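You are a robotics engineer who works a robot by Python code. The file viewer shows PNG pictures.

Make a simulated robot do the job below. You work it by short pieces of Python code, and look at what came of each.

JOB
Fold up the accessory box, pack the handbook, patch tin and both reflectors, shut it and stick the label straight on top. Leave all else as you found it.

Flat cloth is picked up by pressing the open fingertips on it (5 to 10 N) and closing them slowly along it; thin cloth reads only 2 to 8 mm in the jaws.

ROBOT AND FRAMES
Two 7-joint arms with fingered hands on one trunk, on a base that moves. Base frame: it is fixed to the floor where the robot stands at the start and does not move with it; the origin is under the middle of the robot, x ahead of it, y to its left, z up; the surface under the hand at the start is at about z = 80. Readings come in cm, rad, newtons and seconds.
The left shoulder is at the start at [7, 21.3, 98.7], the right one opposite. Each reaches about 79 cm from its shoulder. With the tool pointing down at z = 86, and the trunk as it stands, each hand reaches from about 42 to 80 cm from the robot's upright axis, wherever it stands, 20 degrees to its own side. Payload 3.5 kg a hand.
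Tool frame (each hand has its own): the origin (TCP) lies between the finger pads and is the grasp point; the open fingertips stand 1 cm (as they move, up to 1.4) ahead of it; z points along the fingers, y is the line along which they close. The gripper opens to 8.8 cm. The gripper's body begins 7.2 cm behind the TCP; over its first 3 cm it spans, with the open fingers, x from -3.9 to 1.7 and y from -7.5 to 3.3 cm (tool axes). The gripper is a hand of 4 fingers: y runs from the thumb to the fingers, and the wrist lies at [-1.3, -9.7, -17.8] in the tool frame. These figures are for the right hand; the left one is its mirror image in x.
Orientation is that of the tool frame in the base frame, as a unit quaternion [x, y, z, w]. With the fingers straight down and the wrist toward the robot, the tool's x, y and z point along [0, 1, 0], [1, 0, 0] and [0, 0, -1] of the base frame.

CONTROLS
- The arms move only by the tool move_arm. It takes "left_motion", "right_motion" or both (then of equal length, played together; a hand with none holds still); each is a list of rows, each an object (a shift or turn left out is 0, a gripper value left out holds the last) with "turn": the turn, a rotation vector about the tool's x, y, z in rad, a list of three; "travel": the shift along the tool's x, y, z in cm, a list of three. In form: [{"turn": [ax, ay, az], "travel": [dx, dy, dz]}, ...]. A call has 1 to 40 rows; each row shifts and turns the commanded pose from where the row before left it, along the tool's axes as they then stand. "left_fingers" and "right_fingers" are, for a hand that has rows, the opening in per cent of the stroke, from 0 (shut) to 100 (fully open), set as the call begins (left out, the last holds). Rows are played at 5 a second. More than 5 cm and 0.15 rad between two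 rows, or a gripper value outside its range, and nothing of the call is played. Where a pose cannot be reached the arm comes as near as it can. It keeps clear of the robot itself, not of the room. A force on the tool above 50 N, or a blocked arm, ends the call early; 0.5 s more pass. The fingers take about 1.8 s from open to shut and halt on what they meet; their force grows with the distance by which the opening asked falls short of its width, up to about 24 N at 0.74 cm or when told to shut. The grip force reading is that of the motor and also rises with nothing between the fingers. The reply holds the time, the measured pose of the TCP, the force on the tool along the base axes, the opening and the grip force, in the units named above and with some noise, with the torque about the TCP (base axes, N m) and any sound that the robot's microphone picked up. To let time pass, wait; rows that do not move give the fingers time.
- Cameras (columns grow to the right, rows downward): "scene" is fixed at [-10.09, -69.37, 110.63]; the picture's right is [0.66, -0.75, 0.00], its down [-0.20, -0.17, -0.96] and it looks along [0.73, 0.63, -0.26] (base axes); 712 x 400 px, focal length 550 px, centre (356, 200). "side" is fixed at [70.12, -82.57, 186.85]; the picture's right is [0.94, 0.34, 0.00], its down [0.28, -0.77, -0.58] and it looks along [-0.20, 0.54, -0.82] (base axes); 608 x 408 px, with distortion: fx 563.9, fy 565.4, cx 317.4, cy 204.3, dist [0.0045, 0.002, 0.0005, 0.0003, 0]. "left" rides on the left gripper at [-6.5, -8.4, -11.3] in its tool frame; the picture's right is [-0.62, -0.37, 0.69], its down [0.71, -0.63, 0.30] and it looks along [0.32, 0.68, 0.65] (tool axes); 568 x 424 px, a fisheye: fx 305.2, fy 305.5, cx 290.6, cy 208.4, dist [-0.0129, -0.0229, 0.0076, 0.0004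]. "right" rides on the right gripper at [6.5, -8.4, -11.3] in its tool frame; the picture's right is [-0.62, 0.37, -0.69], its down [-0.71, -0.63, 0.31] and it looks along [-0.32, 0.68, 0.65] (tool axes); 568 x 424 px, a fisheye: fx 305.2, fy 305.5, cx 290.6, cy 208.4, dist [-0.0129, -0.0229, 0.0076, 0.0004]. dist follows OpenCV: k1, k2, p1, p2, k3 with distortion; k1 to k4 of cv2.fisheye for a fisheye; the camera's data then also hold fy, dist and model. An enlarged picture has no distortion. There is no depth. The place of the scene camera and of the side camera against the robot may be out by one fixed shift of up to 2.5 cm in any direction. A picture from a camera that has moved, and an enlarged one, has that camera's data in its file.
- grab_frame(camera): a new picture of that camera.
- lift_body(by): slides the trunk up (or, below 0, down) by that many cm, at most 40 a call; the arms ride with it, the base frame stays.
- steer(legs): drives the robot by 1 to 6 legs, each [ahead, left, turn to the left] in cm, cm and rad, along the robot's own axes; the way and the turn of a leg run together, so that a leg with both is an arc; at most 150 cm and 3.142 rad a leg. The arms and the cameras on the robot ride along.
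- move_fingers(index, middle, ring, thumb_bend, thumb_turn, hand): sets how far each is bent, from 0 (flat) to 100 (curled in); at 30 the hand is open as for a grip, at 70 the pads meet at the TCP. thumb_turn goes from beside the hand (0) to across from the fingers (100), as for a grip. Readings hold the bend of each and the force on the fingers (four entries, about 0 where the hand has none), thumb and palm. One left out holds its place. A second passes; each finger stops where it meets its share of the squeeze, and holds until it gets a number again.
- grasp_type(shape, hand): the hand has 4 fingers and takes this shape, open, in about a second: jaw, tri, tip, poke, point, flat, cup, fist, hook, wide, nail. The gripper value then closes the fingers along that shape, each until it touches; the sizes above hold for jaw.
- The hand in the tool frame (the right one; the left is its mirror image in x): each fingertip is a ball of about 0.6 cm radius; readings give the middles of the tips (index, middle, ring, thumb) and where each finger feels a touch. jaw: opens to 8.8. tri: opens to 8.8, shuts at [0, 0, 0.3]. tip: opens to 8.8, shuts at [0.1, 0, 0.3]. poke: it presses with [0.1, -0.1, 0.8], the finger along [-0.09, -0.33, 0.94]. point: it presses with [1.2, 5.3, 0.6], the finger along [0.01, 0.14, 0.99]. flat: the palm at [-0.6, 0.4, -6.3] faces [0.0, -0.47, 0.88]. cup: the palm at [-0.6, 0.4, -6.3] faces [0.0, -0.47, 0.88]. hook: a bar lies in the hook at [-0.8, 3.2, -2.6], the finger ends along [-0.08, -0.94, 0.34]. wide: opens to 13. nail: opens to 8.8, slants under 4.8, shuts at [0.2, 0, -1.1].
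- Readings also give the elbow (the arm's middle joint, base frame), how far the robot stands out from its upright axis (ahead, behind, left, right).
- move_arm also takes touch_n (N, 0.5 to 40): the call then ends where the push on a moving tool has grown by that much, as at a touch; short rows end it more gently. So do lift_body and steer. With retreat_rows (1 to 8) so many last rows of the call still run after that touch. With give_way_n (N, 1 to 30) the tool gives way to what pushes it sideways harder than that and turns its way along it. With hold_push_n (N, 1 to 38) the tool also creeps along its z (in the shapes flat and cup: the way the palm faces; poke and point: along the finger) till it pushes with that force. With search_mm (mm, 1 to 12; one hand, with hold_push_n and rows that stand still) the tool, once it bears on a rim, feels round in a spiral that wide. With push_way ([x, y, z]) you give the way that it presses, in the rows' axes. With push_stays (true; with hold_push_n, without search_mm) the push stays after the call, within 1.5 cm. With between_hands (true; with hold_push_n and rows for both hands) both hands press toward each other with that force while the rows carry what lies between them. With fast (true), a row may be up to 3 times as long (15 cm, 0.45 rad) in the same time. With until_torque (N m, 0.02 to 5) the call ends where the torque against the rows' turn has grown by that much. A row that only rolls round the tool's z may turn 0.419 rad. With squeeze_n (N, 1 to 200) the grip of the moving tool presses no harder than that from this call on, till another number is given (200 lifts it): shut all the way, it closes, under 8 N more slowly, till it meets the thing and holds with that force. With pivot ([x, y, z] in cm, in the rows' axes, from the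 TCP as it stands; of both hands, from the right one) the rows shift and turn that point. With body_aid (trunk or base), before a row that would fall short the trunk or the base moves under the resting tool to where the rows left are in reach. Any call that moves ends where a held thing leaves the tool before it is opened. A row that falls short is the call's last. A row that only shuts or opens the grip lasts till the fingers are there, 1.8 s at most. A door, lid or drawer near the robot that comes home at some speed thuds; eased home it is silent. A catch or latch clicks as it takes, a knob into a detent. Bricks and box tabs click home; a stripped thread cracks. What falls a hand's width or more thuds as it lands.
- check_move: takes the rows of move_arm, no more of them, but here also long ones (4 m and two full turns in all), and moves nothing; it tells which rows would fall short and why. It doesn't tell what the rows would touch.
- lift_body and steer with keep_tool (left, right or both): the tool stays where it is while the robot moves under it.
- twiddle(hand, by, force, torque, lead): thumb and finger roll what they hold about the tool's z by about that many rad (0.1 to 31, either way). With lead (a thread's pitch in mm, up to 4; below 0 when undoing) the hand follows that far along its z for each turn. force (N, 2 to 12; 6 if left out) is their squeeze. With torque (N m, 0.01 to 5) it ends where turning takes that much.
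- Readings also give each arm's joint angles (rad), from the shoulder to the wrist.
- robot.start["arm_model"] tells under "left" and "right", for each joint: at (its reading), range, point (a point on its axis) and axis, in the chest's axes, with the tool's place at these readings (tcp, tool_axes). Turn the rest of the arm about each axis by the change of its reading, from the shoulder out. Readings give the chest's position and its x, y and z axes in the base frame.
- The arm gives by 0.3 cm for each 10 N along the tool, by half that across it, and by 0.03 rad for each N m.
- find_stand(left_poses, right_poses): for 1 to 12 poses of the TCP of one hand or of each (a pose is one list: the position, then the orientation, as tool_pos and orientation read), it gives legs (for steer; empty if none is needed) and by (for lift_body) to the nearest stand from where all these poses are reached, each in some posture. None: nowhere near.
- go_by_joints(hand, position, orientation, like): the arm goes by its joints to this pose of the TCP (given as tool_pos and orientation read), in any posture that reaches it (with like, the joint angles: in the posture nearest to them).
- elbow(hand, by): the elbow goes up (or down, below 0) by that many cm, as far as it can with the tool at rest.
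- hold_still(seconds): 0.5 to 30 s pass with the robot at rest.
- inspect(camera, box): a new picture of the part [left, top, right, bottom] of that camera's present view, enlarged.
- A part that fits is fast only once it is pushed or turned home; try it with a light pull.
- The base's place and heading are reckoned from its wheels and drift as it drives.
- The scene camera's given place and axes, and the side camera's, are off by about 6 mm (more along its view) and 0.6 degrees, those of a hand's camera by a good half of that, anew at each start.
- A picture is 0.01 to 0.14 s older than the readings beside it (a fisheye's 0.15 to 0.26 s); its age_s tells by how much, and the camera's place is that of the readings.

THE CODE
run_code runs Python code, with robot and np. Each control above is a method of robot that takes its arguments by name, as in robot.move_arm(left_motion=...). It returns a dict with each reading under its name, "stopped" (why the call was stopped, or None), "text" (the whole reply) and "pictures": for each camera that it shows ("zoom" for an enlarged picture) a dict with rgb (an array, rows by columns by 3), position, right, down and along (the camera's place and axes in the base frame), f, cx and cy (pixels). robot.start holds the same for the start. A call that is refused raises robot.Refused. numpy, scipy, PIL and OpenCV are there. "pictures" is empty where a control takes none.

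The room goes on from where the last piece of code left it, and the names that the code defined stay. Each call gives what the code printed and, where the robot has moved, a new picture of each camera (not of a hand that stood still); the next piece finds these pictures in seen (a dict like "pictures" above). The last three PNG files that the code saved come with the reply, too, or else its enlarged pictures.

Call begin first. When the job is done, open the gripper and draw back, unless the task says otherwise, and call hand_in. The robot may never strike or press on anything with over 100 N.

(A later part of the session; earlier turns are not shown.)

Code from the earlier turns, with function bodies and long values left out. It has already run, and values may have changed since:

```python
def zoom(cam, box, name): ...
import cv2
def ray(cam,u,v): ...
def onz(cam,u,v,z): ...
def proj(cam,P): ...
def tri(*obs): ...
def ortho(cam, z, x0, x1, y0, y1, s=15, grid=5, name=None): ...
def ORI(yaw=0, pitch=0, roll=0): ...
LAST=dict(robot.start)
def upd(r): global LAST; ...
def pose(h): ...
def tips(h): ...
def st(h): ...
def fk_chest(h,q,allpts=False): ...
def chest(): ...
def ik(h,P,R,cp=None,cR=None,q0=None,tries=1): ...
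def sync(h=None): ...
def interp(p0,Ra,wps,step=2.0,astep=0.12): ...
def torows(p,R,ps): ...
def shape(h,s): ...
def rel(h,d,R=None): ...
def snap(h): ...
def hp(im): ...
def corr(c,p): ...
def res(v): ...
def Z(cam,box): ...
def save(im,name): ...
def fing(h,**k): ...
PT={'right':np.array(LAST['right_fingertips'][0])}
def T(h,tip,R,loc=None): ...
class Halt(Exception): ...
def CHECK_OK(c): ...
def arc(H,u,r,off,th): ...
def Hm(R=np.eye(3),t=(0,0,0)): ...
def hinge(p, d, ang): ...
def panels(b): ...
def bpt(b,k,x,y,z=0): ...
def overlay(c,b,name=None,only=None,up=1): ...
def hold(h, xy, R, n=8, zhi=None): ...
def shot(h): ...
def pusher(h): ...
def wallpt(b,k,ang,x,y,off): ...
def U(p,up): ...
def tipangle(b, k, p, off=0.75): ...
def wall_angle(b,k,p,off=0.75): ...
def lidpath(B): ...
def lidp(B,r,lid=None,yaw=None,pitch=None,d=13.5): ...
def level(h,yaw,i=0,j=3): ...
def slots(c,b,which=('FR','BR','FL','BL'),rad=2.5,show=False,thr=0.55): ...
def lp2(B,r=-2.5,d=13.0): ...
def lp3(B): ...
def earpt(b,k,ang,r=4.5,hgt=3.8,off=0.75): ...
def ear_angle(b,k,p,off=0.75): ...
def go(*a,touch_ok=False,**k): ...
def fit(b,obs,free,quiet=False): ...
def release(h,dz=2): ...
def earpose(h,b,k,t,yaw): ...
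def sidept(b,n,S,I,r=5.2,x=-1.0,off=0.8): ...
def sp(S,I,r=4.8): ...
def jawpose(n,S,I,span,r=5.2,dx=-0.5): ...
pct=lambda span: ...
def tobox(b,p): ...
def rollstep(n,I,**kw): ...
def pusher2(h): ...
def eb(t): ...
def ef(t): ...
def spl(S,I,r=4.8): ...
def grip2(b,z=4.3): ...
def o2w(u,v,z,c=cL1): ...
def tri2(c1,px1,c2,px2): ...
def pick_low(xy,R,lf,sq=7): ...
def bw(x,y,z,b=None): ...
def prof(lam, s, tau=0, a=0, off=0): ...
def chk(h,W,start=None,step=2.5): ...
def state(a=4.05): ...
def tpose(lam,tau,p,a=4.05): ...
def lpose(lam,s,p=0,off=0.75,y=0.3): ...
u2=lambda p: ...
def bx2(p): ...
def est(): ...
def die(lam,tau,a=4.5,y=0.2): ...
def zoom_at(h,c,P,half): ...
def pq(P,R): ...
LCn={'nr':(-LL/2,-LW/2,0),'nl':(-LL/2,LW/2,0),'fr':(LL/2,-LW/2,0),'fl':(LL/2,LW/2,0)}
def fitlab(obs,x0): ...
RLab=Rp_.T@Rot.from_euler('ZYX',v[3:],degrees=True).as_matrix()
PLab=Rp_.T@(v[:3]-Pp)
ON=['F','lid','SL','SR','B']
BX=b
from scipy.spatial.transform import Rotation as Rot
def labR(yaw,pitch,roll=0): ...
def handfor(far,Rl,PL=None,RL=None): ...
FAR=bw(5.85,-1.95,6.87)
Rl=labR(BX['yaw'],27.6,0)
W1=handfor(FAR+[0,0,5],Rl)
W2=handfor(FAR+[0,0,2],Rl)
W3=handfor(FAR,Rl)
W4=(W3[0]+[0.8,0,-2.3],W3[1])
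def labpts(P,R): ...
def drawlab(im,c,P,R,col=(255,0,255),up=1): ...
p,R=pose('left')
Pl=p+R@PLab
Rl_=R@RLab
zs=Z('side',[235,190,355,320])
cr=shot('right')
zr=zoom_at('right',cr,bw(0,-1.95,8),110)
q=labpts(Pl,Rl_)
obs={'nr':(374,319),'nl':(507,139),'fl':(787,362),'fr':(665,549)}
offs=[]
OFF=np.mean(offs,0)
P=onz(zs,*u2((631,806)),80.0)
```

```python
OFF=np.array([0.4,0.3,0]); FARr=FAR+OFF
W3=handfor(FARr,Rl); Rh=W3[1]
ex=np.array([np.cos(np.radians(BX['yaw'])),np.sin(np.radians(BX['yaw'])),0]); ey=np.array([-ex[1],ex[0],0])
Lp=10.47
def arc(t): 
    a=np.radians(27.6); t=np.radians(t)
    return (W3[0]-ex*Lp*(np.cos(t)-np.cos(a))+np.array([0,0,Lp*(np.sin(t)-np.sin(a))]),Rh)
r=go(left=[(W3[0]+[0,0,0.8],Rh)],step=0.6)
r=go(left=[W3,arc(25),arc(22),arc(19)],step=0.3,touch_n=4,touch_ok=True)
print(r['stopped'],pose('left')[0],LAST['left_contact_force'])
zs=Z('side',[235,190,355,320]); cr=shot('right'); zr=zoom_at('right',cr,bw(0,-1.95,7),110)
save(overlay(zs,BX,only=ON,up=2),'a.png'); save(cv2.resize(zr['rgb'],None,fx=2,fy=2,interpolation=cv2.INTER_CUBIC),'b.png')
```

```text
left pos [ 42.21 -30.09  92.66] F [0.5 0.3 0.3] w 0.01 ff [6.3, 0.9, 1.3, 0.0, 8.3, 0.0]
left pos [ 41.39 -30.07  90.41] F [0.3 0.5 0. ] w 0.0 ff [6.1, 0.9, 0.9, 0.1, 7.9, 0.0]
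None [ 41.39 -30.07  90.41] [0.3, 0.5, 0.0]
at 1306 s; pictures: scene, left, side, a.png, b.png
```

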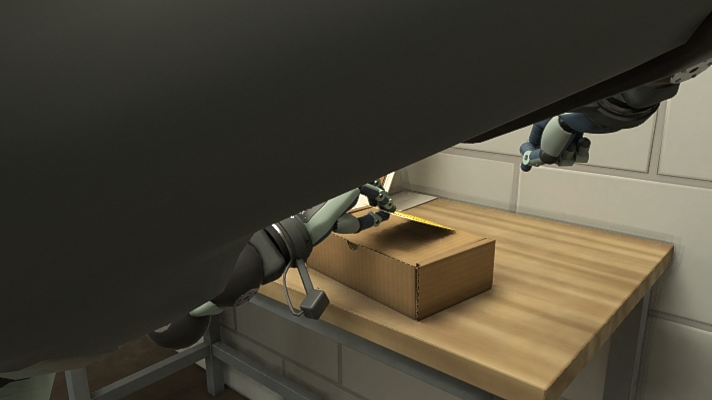

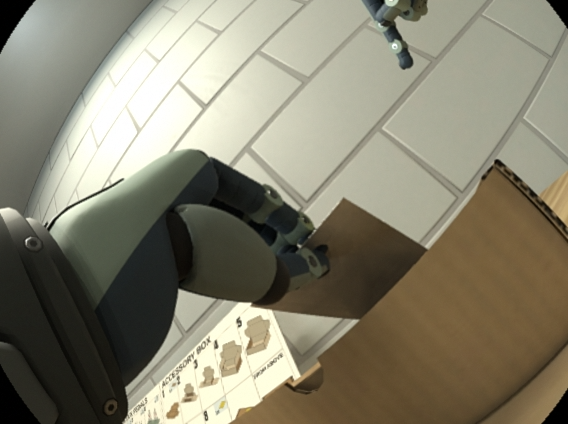

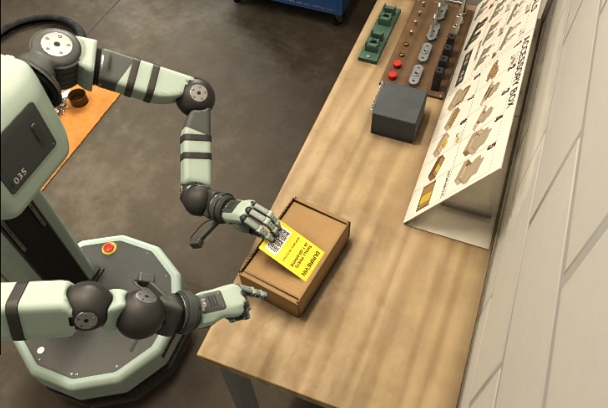

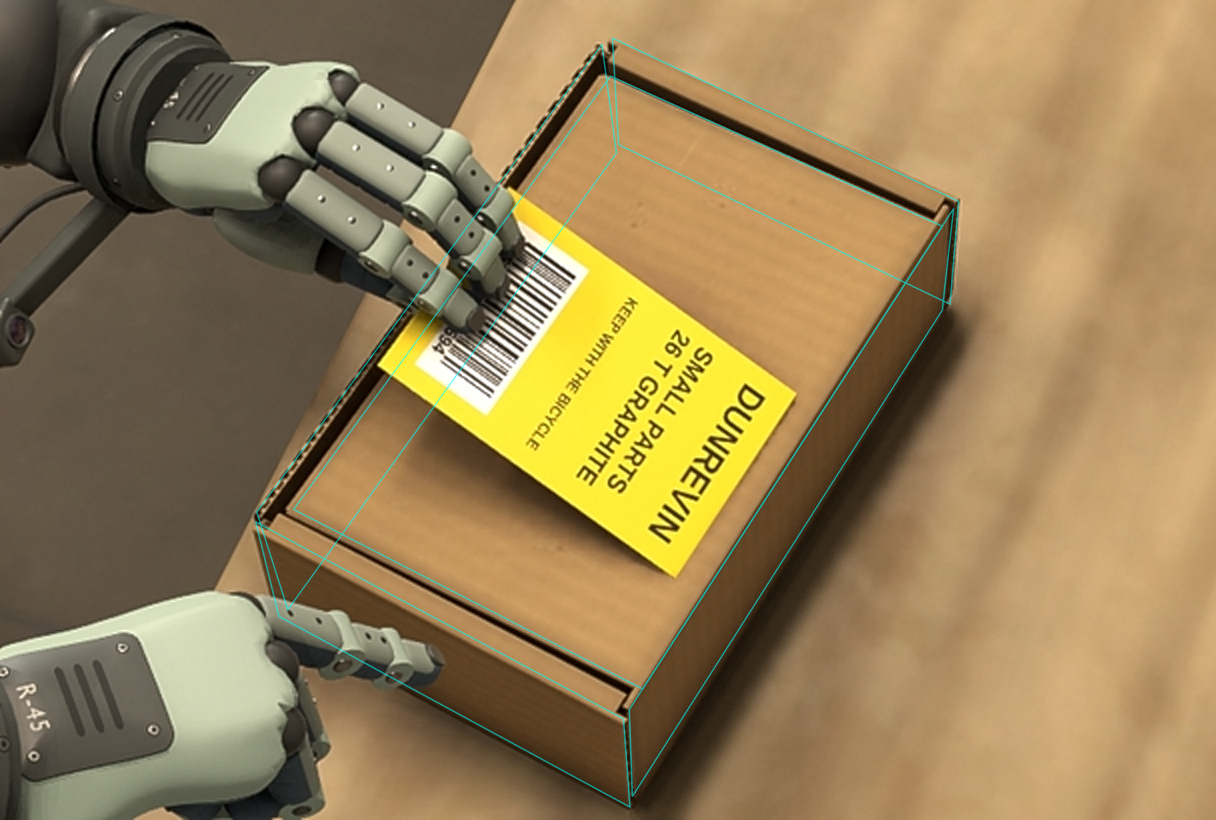

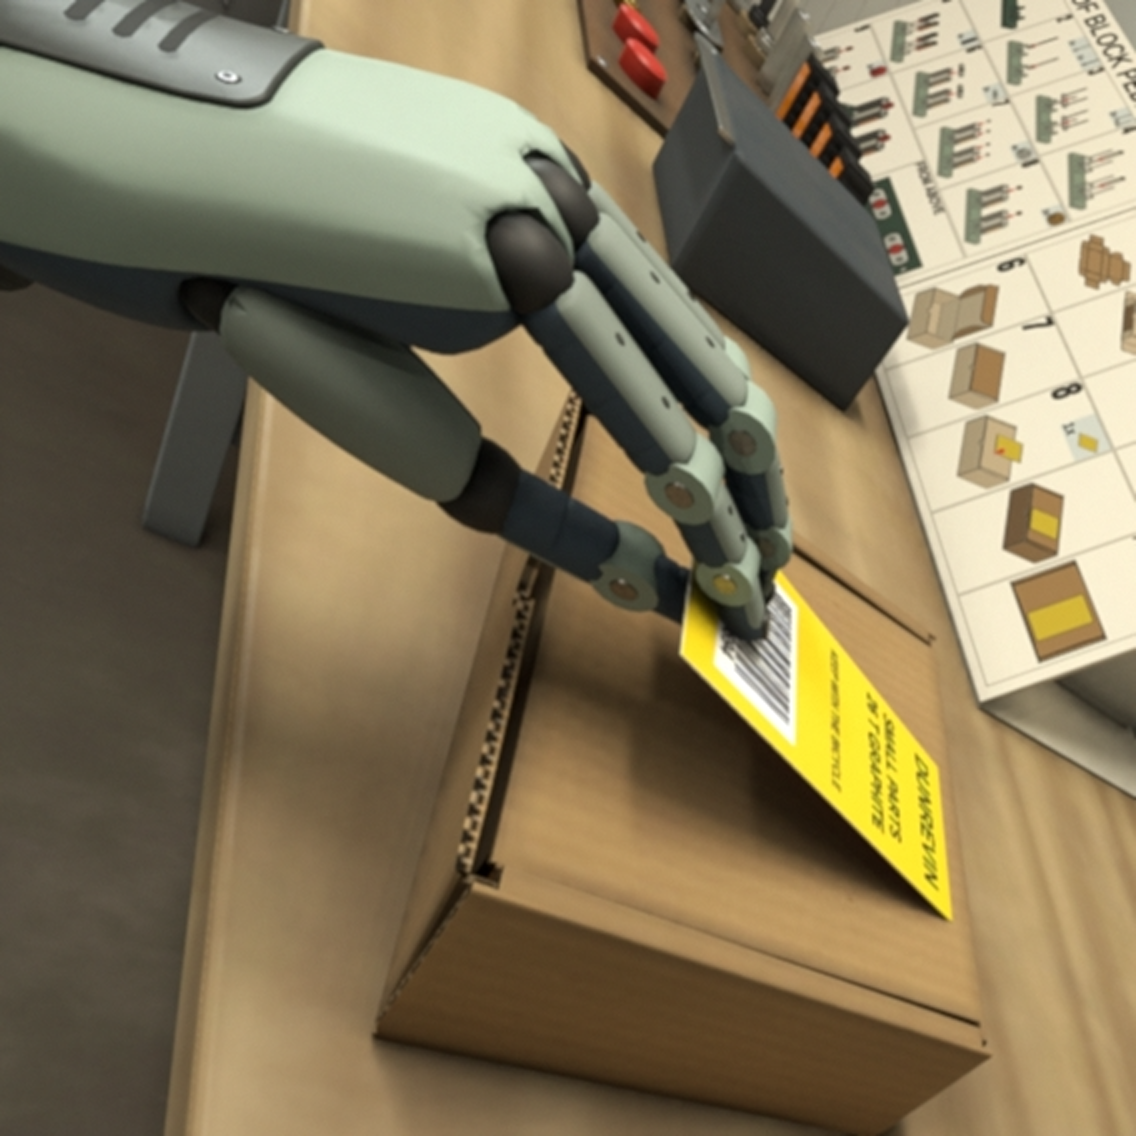

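```python
for k,uv in {'fl':(796,395),'fr':(676,577)}.items(): print(k,np.round(tobox(BX,onz(zs,*u2(uv),86.87)),2))
r=go(left=[arc(16),arc(14),arc(12)],step=0.2,touch_n=2.0,touch_ok=True)
print(r['stopped'],pose('left')[0],LAST['left_contact_force'])
zs=Z('side',[235,190,355,320]); zc=Z('scene',[320,170,480,280])
save(overlay(zs,BX,only=ON,up=2),'a.png'); save(cv2.resize(zc['rgb'],None,fx=1.6,fy=1.6,interpolation=cv2.INTER_CUBIC),'b.png')
```

```text
fl [5.81 1.59 6.72]
fr [ 5.78 -5.99  6.72]
left pos [ 41.19 -29.97  89.26] F [ 0.6 -0.7 -0.3] w 0.0 ff [6.2, 1.1, 0.9, 0.0, 7.8, 0.1]
None [ 41.19 -29.97  89.26] [0.6, -0.7, -0.3]
at 1308 s; pictures: scene, left, side, a.png, b.png
```

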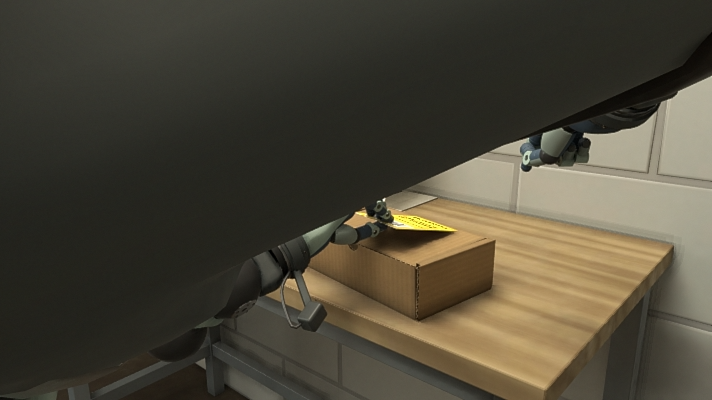

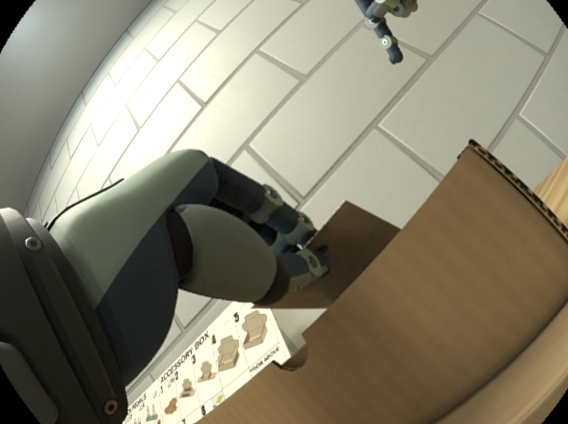

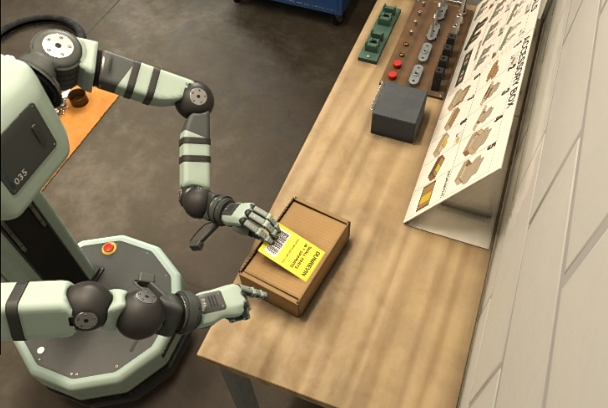

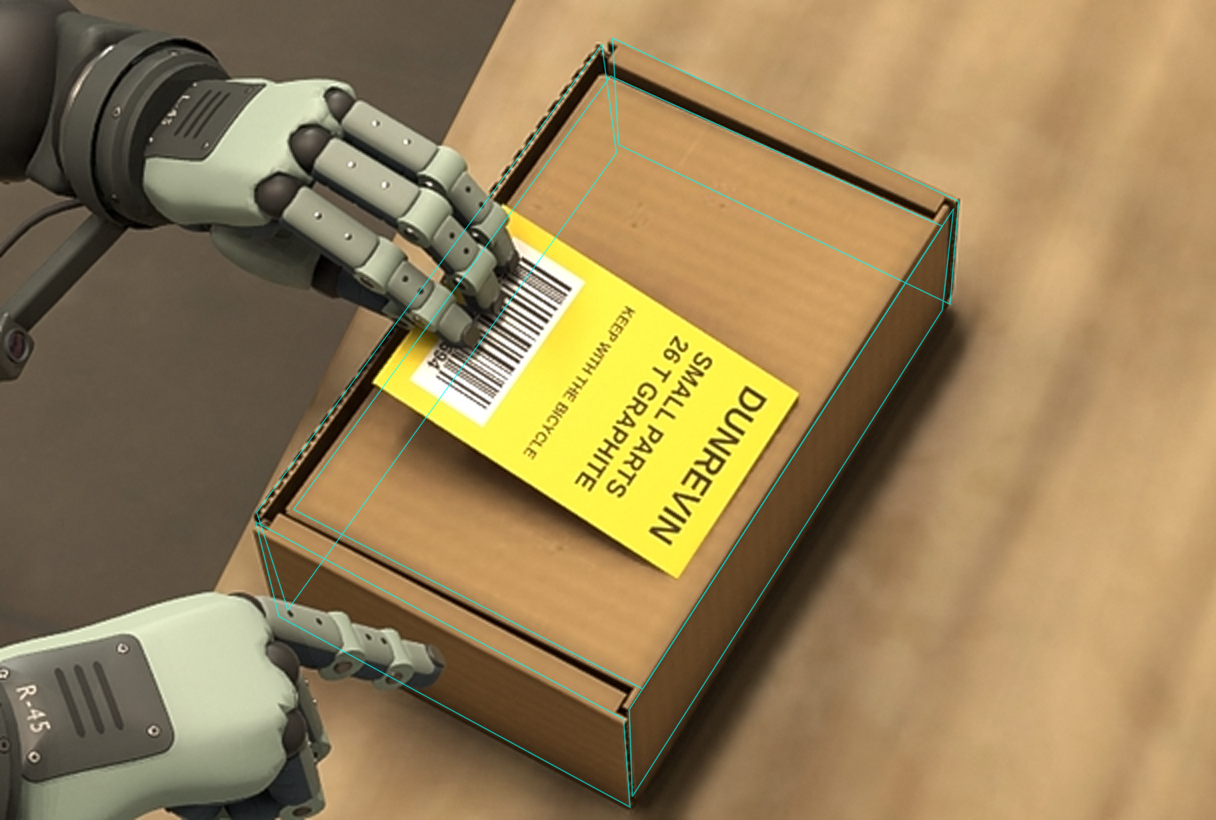

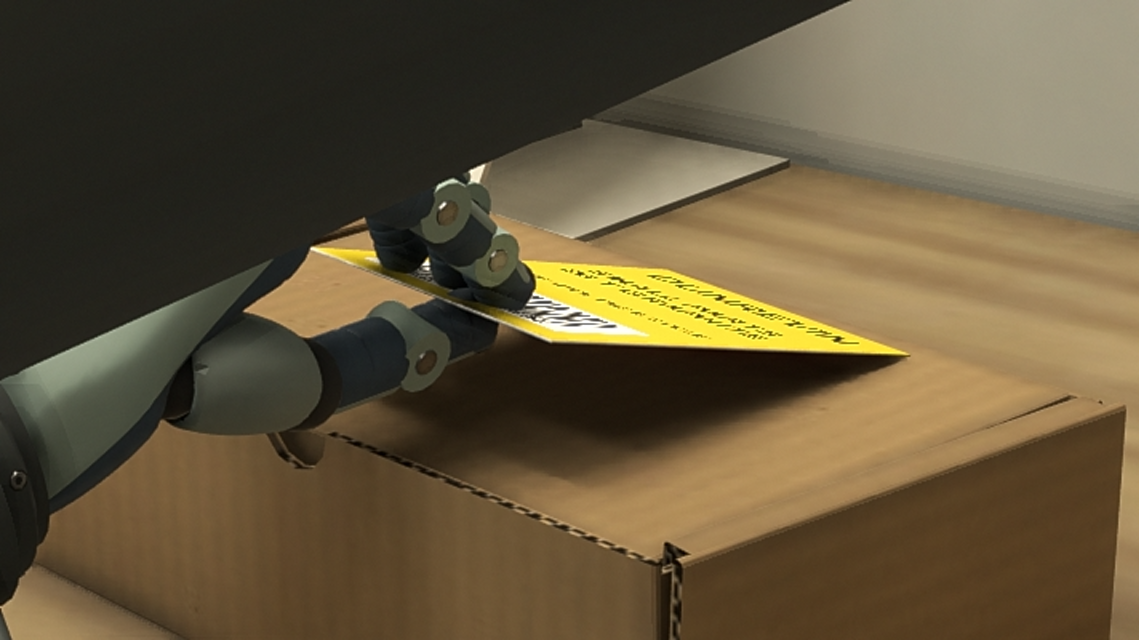

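```python
def arc2(t): 
    p,R=arc(t); return (p+ey*0.15,R)
r=go(left=[arc2(10),arc2(8.5)],step=0.15,touch_n=1.5,touch_ok=True)
print(r['stopped'],pose('left')[0],LAST['left_contact_force'])
RQ=ORI(48,25)
PP=bw(4.9,-2.1,6.87)+OFF
print(PP,PT['right'])
Wr=[T('right',PP+[0,-6,8],RQ),T('right',PP+[0,0,4],RQ),T('right',PP+[0,0,0.6],RQ)]
sync('right'); print(chk('right',Wr))
zs=Z('side',[235,190,355,320]); zc=Z('scene',[320,170,480,280])
save(overlay(zs,BX,only=ON,up=2),'a.png'); save(cv2.resize(zc['rgb'],None,fx=1.6,fy=1.6,interpolation=cv2.INTER_CUBIC),'b.png')
```

```text
left pos [ 41.16 -29.75  88.58] F [-0.1  0.1  0.8] w 0.0 ff [6.3, 1.1, 0.6, 0.0, 7.9, 0.1]
None [ 41.16 -29.75  88.58] [-0.1, 0.1, 0.8]
[ 50.59 -31.18  86.87] [0.6  4.98 0.2 ]
('every row is in reach\nright fingertips at the last pose, as now bent (base frame): [[50.7, -31.2, 87.2], [46.9, -37.5, 89.3], [47.6, -38.7, 89.7], [47.7, -32.8, 89.2]]', 9)
at 1310 s; pictures: scene, left, side, a.png, b.png
```

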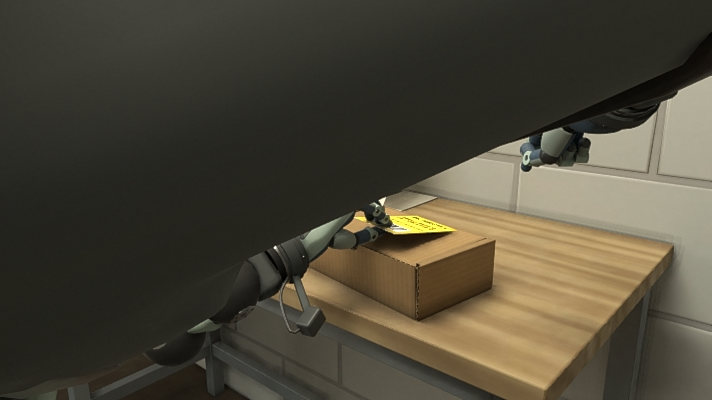

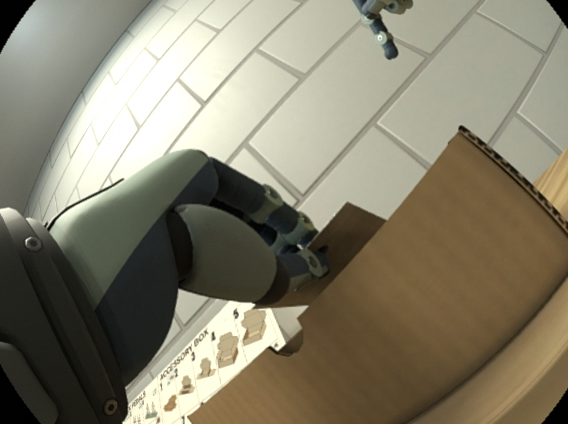

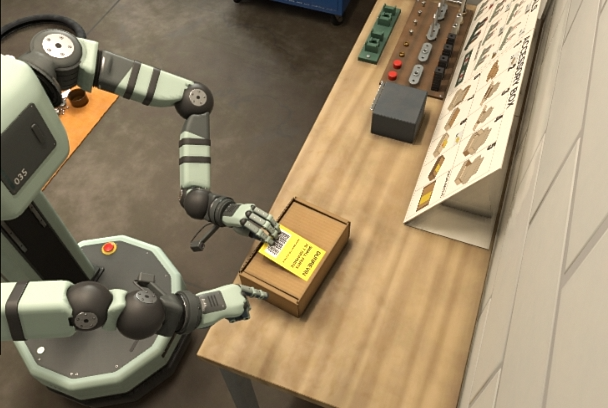

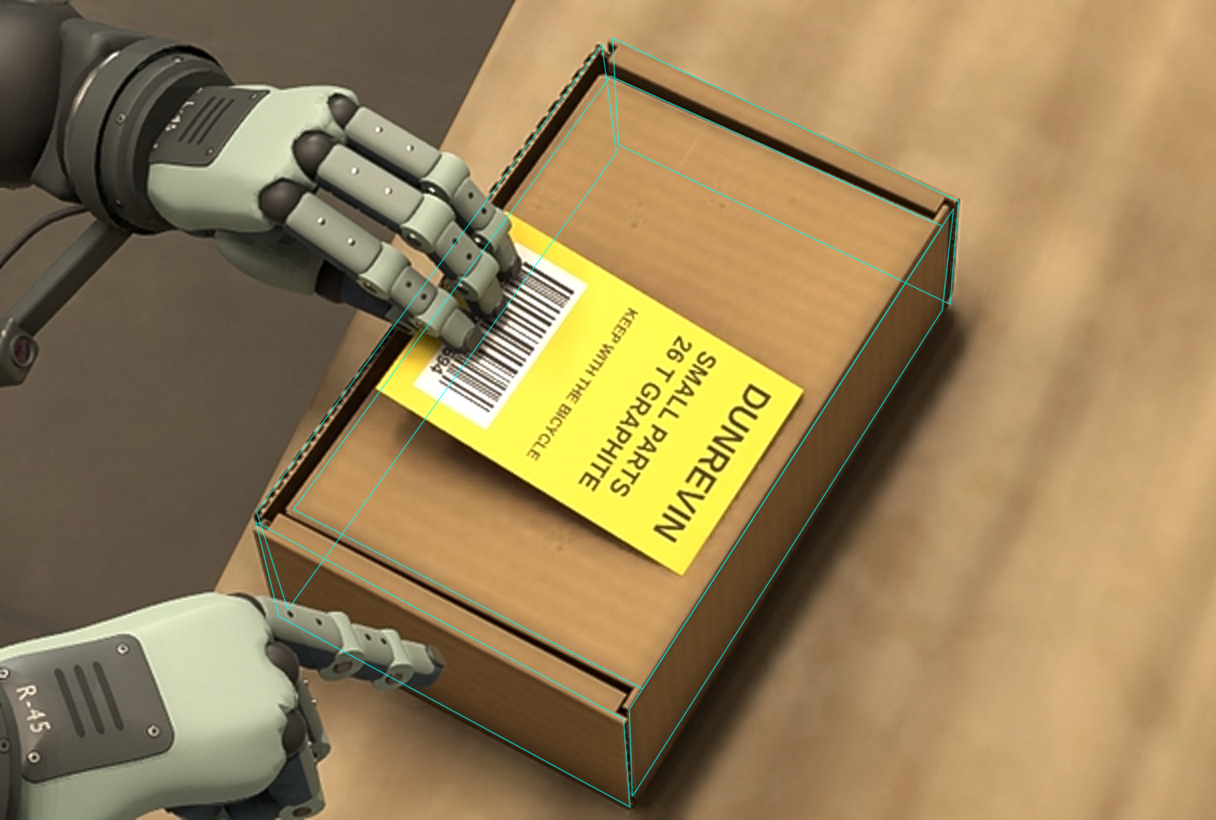

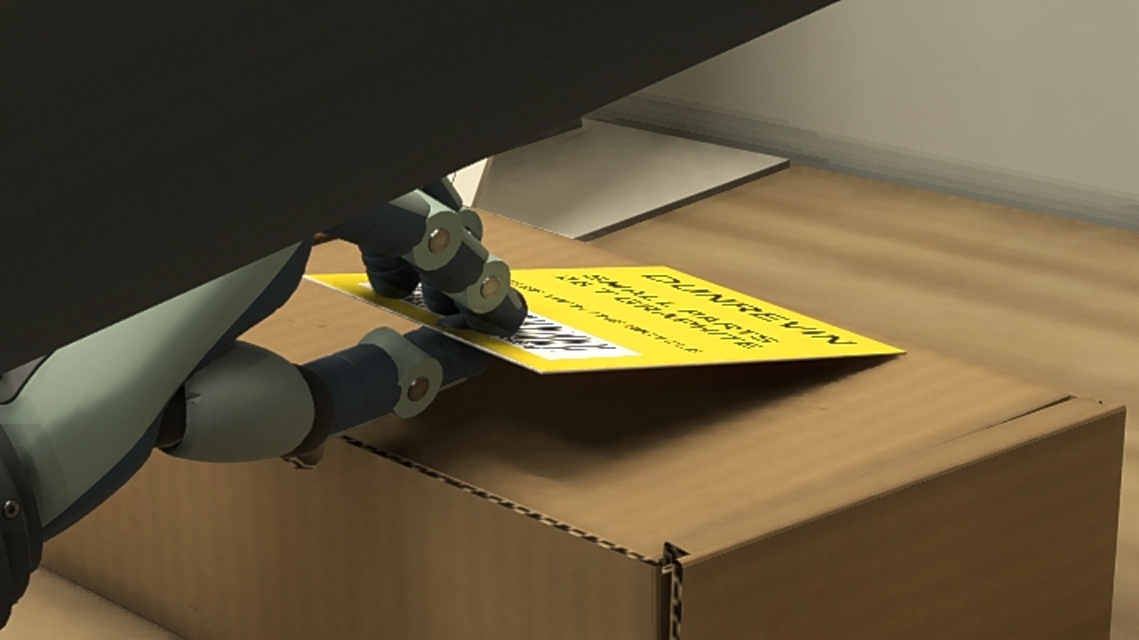

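```python
for k,uv in {'fl':(803,391),'fr':(682,574)}.items(): print(k,np.round(tobox(BX,onz(zs,*u2(uv),86.87)),2))
print('nr',np.round(tobox(BX,onz(zs,*u2((376,387)),88.7)),2))
PP=bw(5.0,-2.0,6.87)+OFF
for yw,pt in ((60,25),(55,25),(48,25)):
    RQ=ORI(yw,pt); Wr=[T('right',PP+[0,-6,8],RQ),T('right',PP+[0,0,4],RQ),T('right',PP+[0,0,0.6],RQ)]
    t=chk('right',Wr); print(yw,t)
    if t[0].startswith('every'): break
r=go(right=Wr[:2]+[T('right',PP+[0,0,2],RQ)],step=1.2)
zs=Z('side',[235,190,355,320]); save(overlay(zs,BX,only=ON,up=2),'a.png')
```

```text
fl [5.93 1.83 6.72]
fr [ 5.89 -5.81  6.72]
nr [-5.42 -5.74  8.55]
60 ('every row is in reach\nright fingertips at the last pose, as now bent (base frame): [[50.8, -31.1, 87.2], [48.4, -38.1, 89.3], [49.3, -39.1, 89.7], [48.2, -33.3, 89.2]]', 9)
right pos [ 49.11 -35.48  86.65] F [-0.1  0.1  1. ] w 2.49 ff [0.0, 0.0, 0.1, 0.0, 0.0, 0.0]
at 1313 s; pictures: scene, right, side, a.png
```

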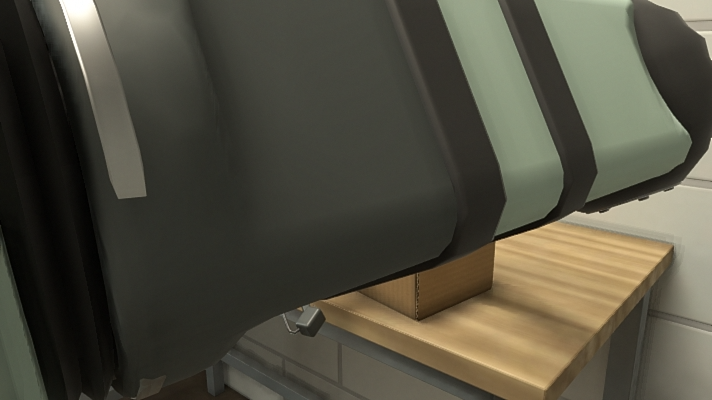

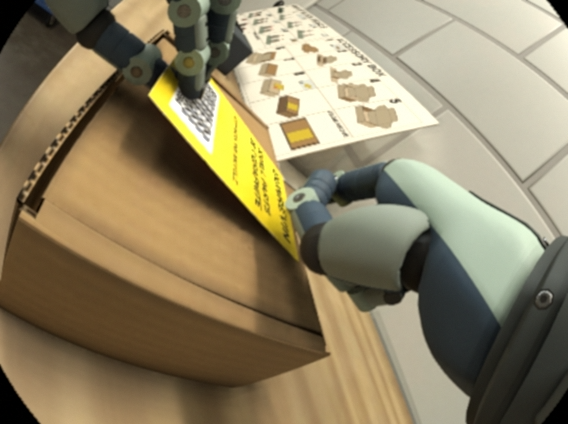

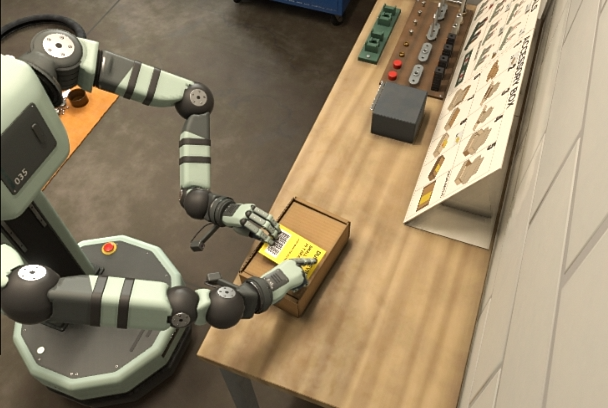

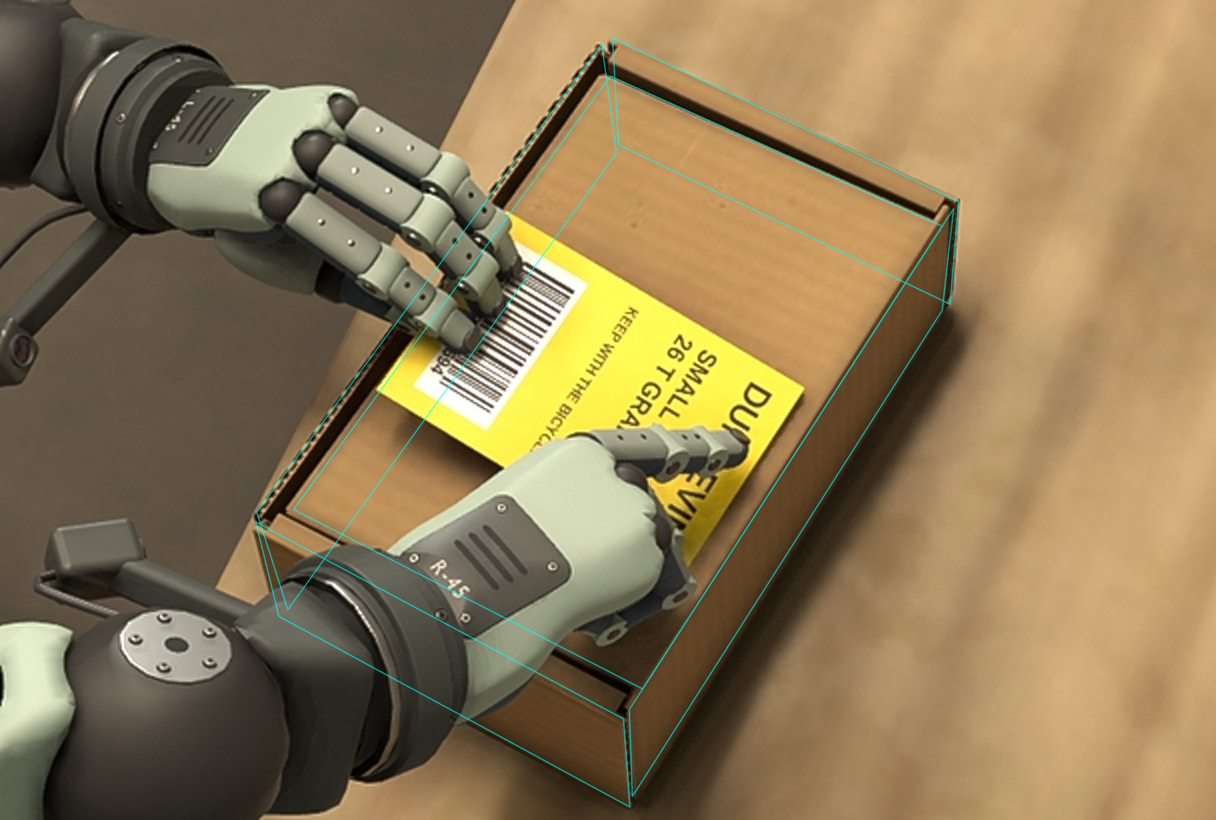

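```python
r=go(right=[T('right',PP+[0,0,0.2],RQ)],step=0.15,touch_n=2.0,touch_ok=True)
print(r['stopped'],tips('right')[0],LAST['right_contact_force'])
sync('right')
r=upd(robot.move_arm(right_motion=[{}]*6,hold_push_n=3.5,push_way=list(RQ.T@[0,0,-1]),push_stays=True)); sync('right')
print(r['text'][:900]); print(tips('right')[0])
zs=Z('side',[235,190,355,320]); save(overlay(zs,BX,only=ON,up=2),'a.png')
```

```text
right pos [ 48.79 -35.46  85.21] F [-0.8 -0.8  1. ] w 2.56 ff [1.2, 0.0, 0.1, 0.1, 0.0, 0.0]
None [ 50.77 -31.04  87.41] [-0.8, -0.8, 1.0]
time_s: 1317.8
left_tool_pos: [41.12, -29.74, 88.58]
left_orientation: [0.64, 0.511, 0.39, 0.421]
left_contact_force: [-0.2, -0.2, -0.1]
left_mean force: [0.0, 0.26, -0.18]
left_ft_torque: [-0.01, -0.01, 0.04]
left_width: 0.0
left_finger_force: 12.3
left_shape: jaw
left_bend: [70.0, 70.0, 71.0, 70.0, 100.0]
left_finger forces: [7.5, 0.8, 0.6, 0.1, 8.7, 0.0]
left_fingertips: [[-0.61, 0.53, 0.3], [0.92, 0.59, 0.17], [2.31, 0.42, -0.05], [-0.04, -0.29, 0.18]]
left_touch: [[-0.59, 0.15, 0.39], [0.87, 0.09, 0.3], [2.33, -0.12, 0.1], [0.0, 0.07, 0.11]]
left_joint angles: [1.094, 0.452, 1.23, 1.588, -1.318, 0.574, -2.456]
left_elbow: [9.95, -3.42, 93.1]
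right_tool_pos: [48.82, -35.44, 85.15]
right_orientation: [0.255, 0.942, 0.211, 0.055]
right_contact_force: [1.9, -0.5, 3.8]
right_mean force: [0.14, -0.41, 2.54]
right_still pressing with: 3.5
right_ft_torque: [0.18, -0.06, -0.07]
right_width: 
[ 50.71 -30.96  87.29]
at 1318 s; pictures: scene, right, side, a.png
```

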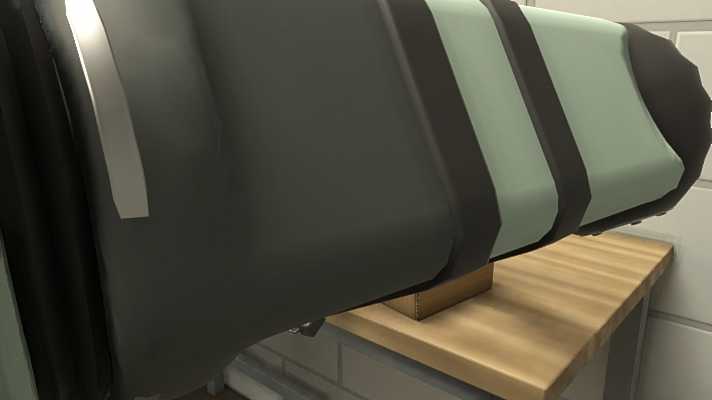

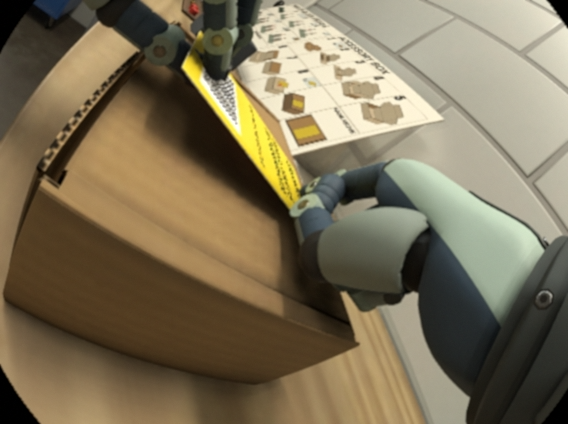

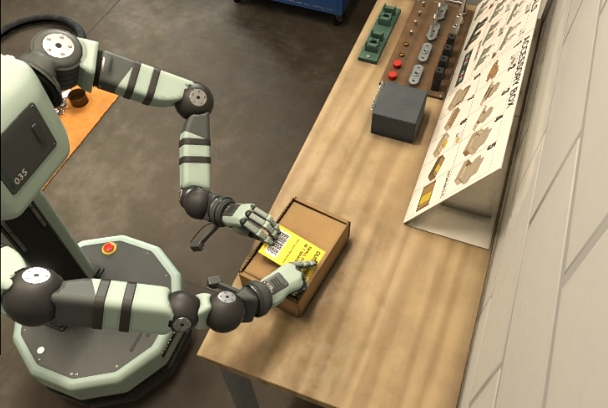

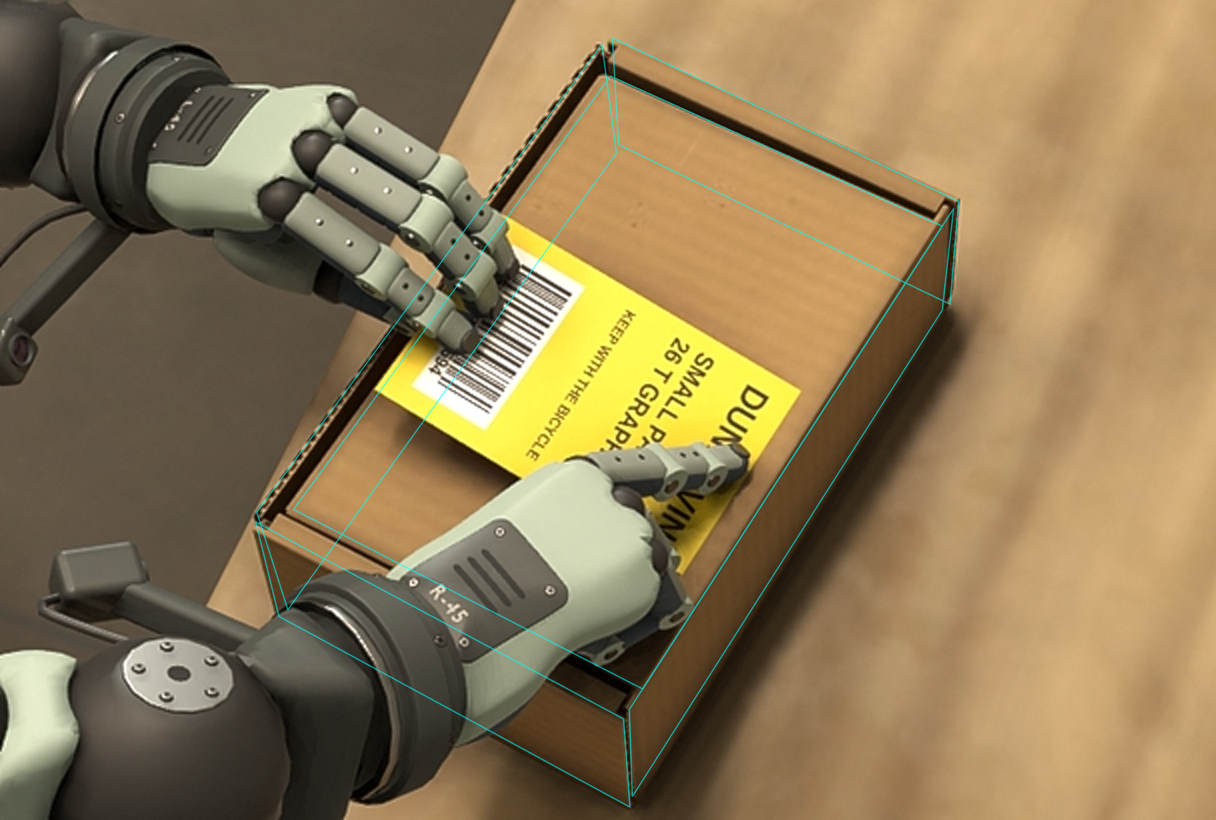

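```python
r=upd(robot.move_fingers(index=60,middle=60,ring=60,thumb_bend=68,hand='left'))
print(LAST['left_bend'],LAST['left_finger forces'],LAST['left_fingertips'],LAST['left_contact_force'],LAST['right_contact_force'])
zs=Z('side',[235,190,355,320]); save(overlay(zs,BX,only=ON,up=2),'a.png')
cr=shot('right'); save(cv2.resize(cr['rgb'],None,fx=2,fy=2,interpolation=cv2.INTER_CUBIC),'b.png')
```

```text
[61.0, 61.0, 62.0, 69.0, 100.0] [0.0, 0.1, 0.0, 0.0, 0.6, 0.1] [[-0.63, 1.57, 0.32], [0.88, 1.7, 0.18], [2.26, 1.46, 0.12], [0.01, -0.48, 0.24]] [0.4, 0.4, -0.6] [1.0, -0.2, 5.2]
at 1319 s; pictures: scene, left, side, a.png, b.png
```

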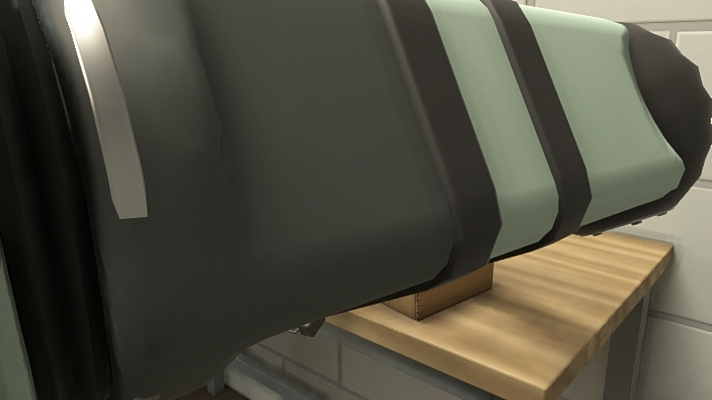

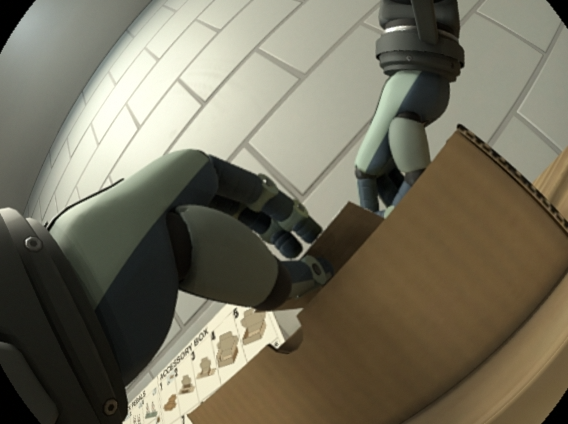

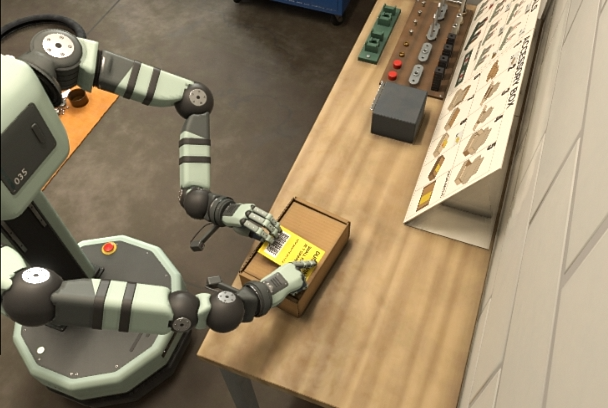

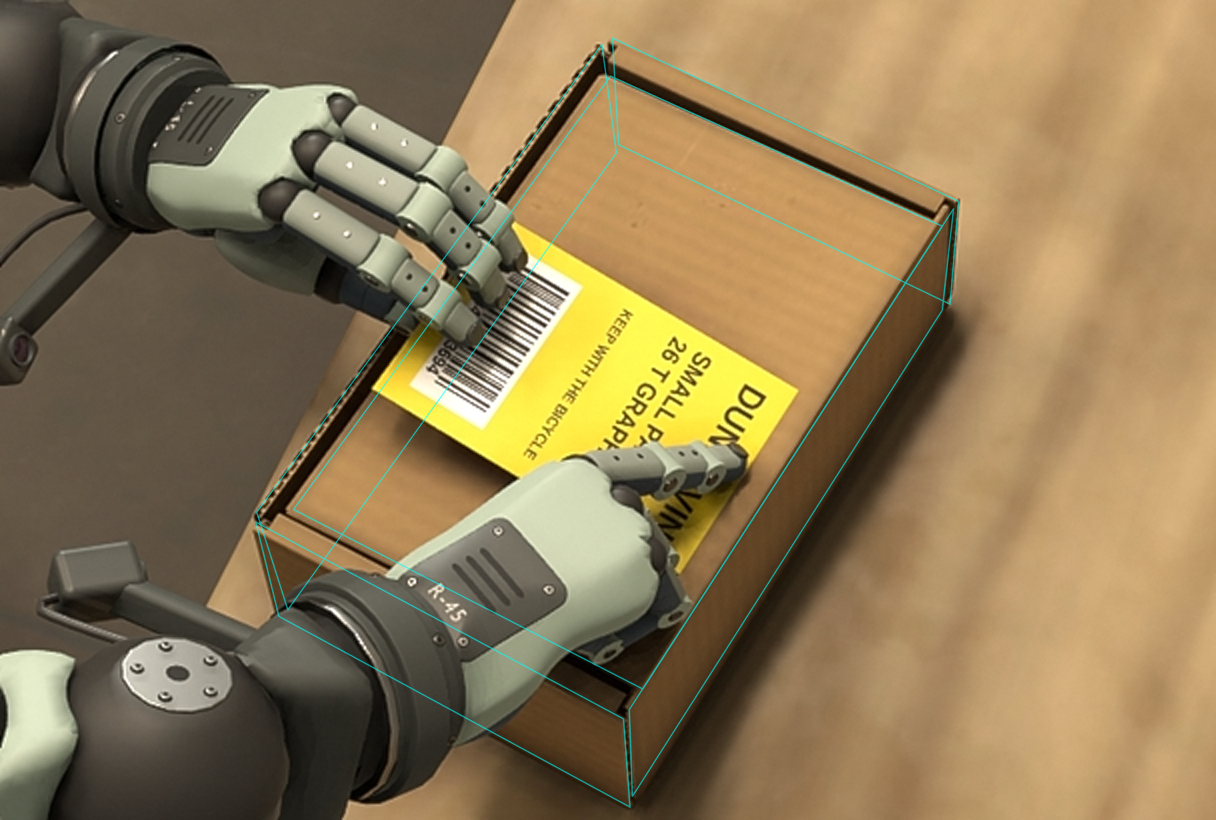

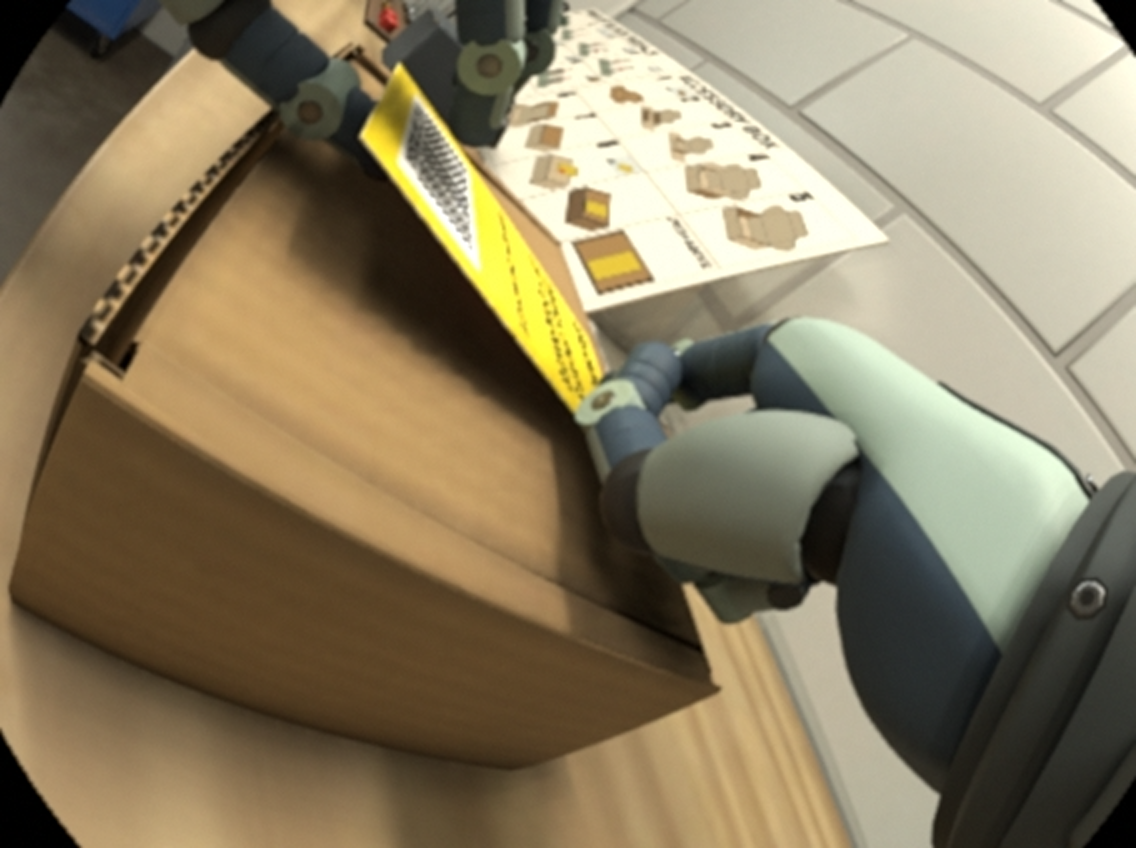

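```python
sync('left')
r=go(left=[rel('left',-ex*0.9+[0,0,0.05])],step=0.12)
print(LAST['left_finger forces'],LAST['right_contact_force'],LAST.get('right_still pressing with'))
zs=Z('side',[235,190,355,320]); save(overlay(zs,BX,only=ON,up=2),'a.png')
```

```text
left pos [ 41.   -29.8   88.75] F [-0.1 -0.6 -0.2] w 0.86 ff [0.0, 0.0, 0.0, 0.0, 0.1, 0.0]
  TXT ['stopped in row 2 (right hand): the held thing left the tool; the commanded pose is now the measured one']
Traceback (most recent call last):
  File "code190", line 2, in <module>
    r=go(left=[rel('left',-ex*0.9+[0,0,0.05])],step=0.12)
  File "code57", line 4, in go
    r=_go2(*a,**k)
  File "code20", line 32, in go
    if r['stopped'] and not okstop and not ('touch_n' in kw and 'as was asked' in r['stopped']): raise Halt(r['stopped'])
                                                                                                 ^^^^^^^^^^^^^^^^^^^^^^^^
Halt: stopped in row 2 (right hand): the held thing left the tool; the commanded pose is now the measured one
at 1320 s; pictures: scene, side
```

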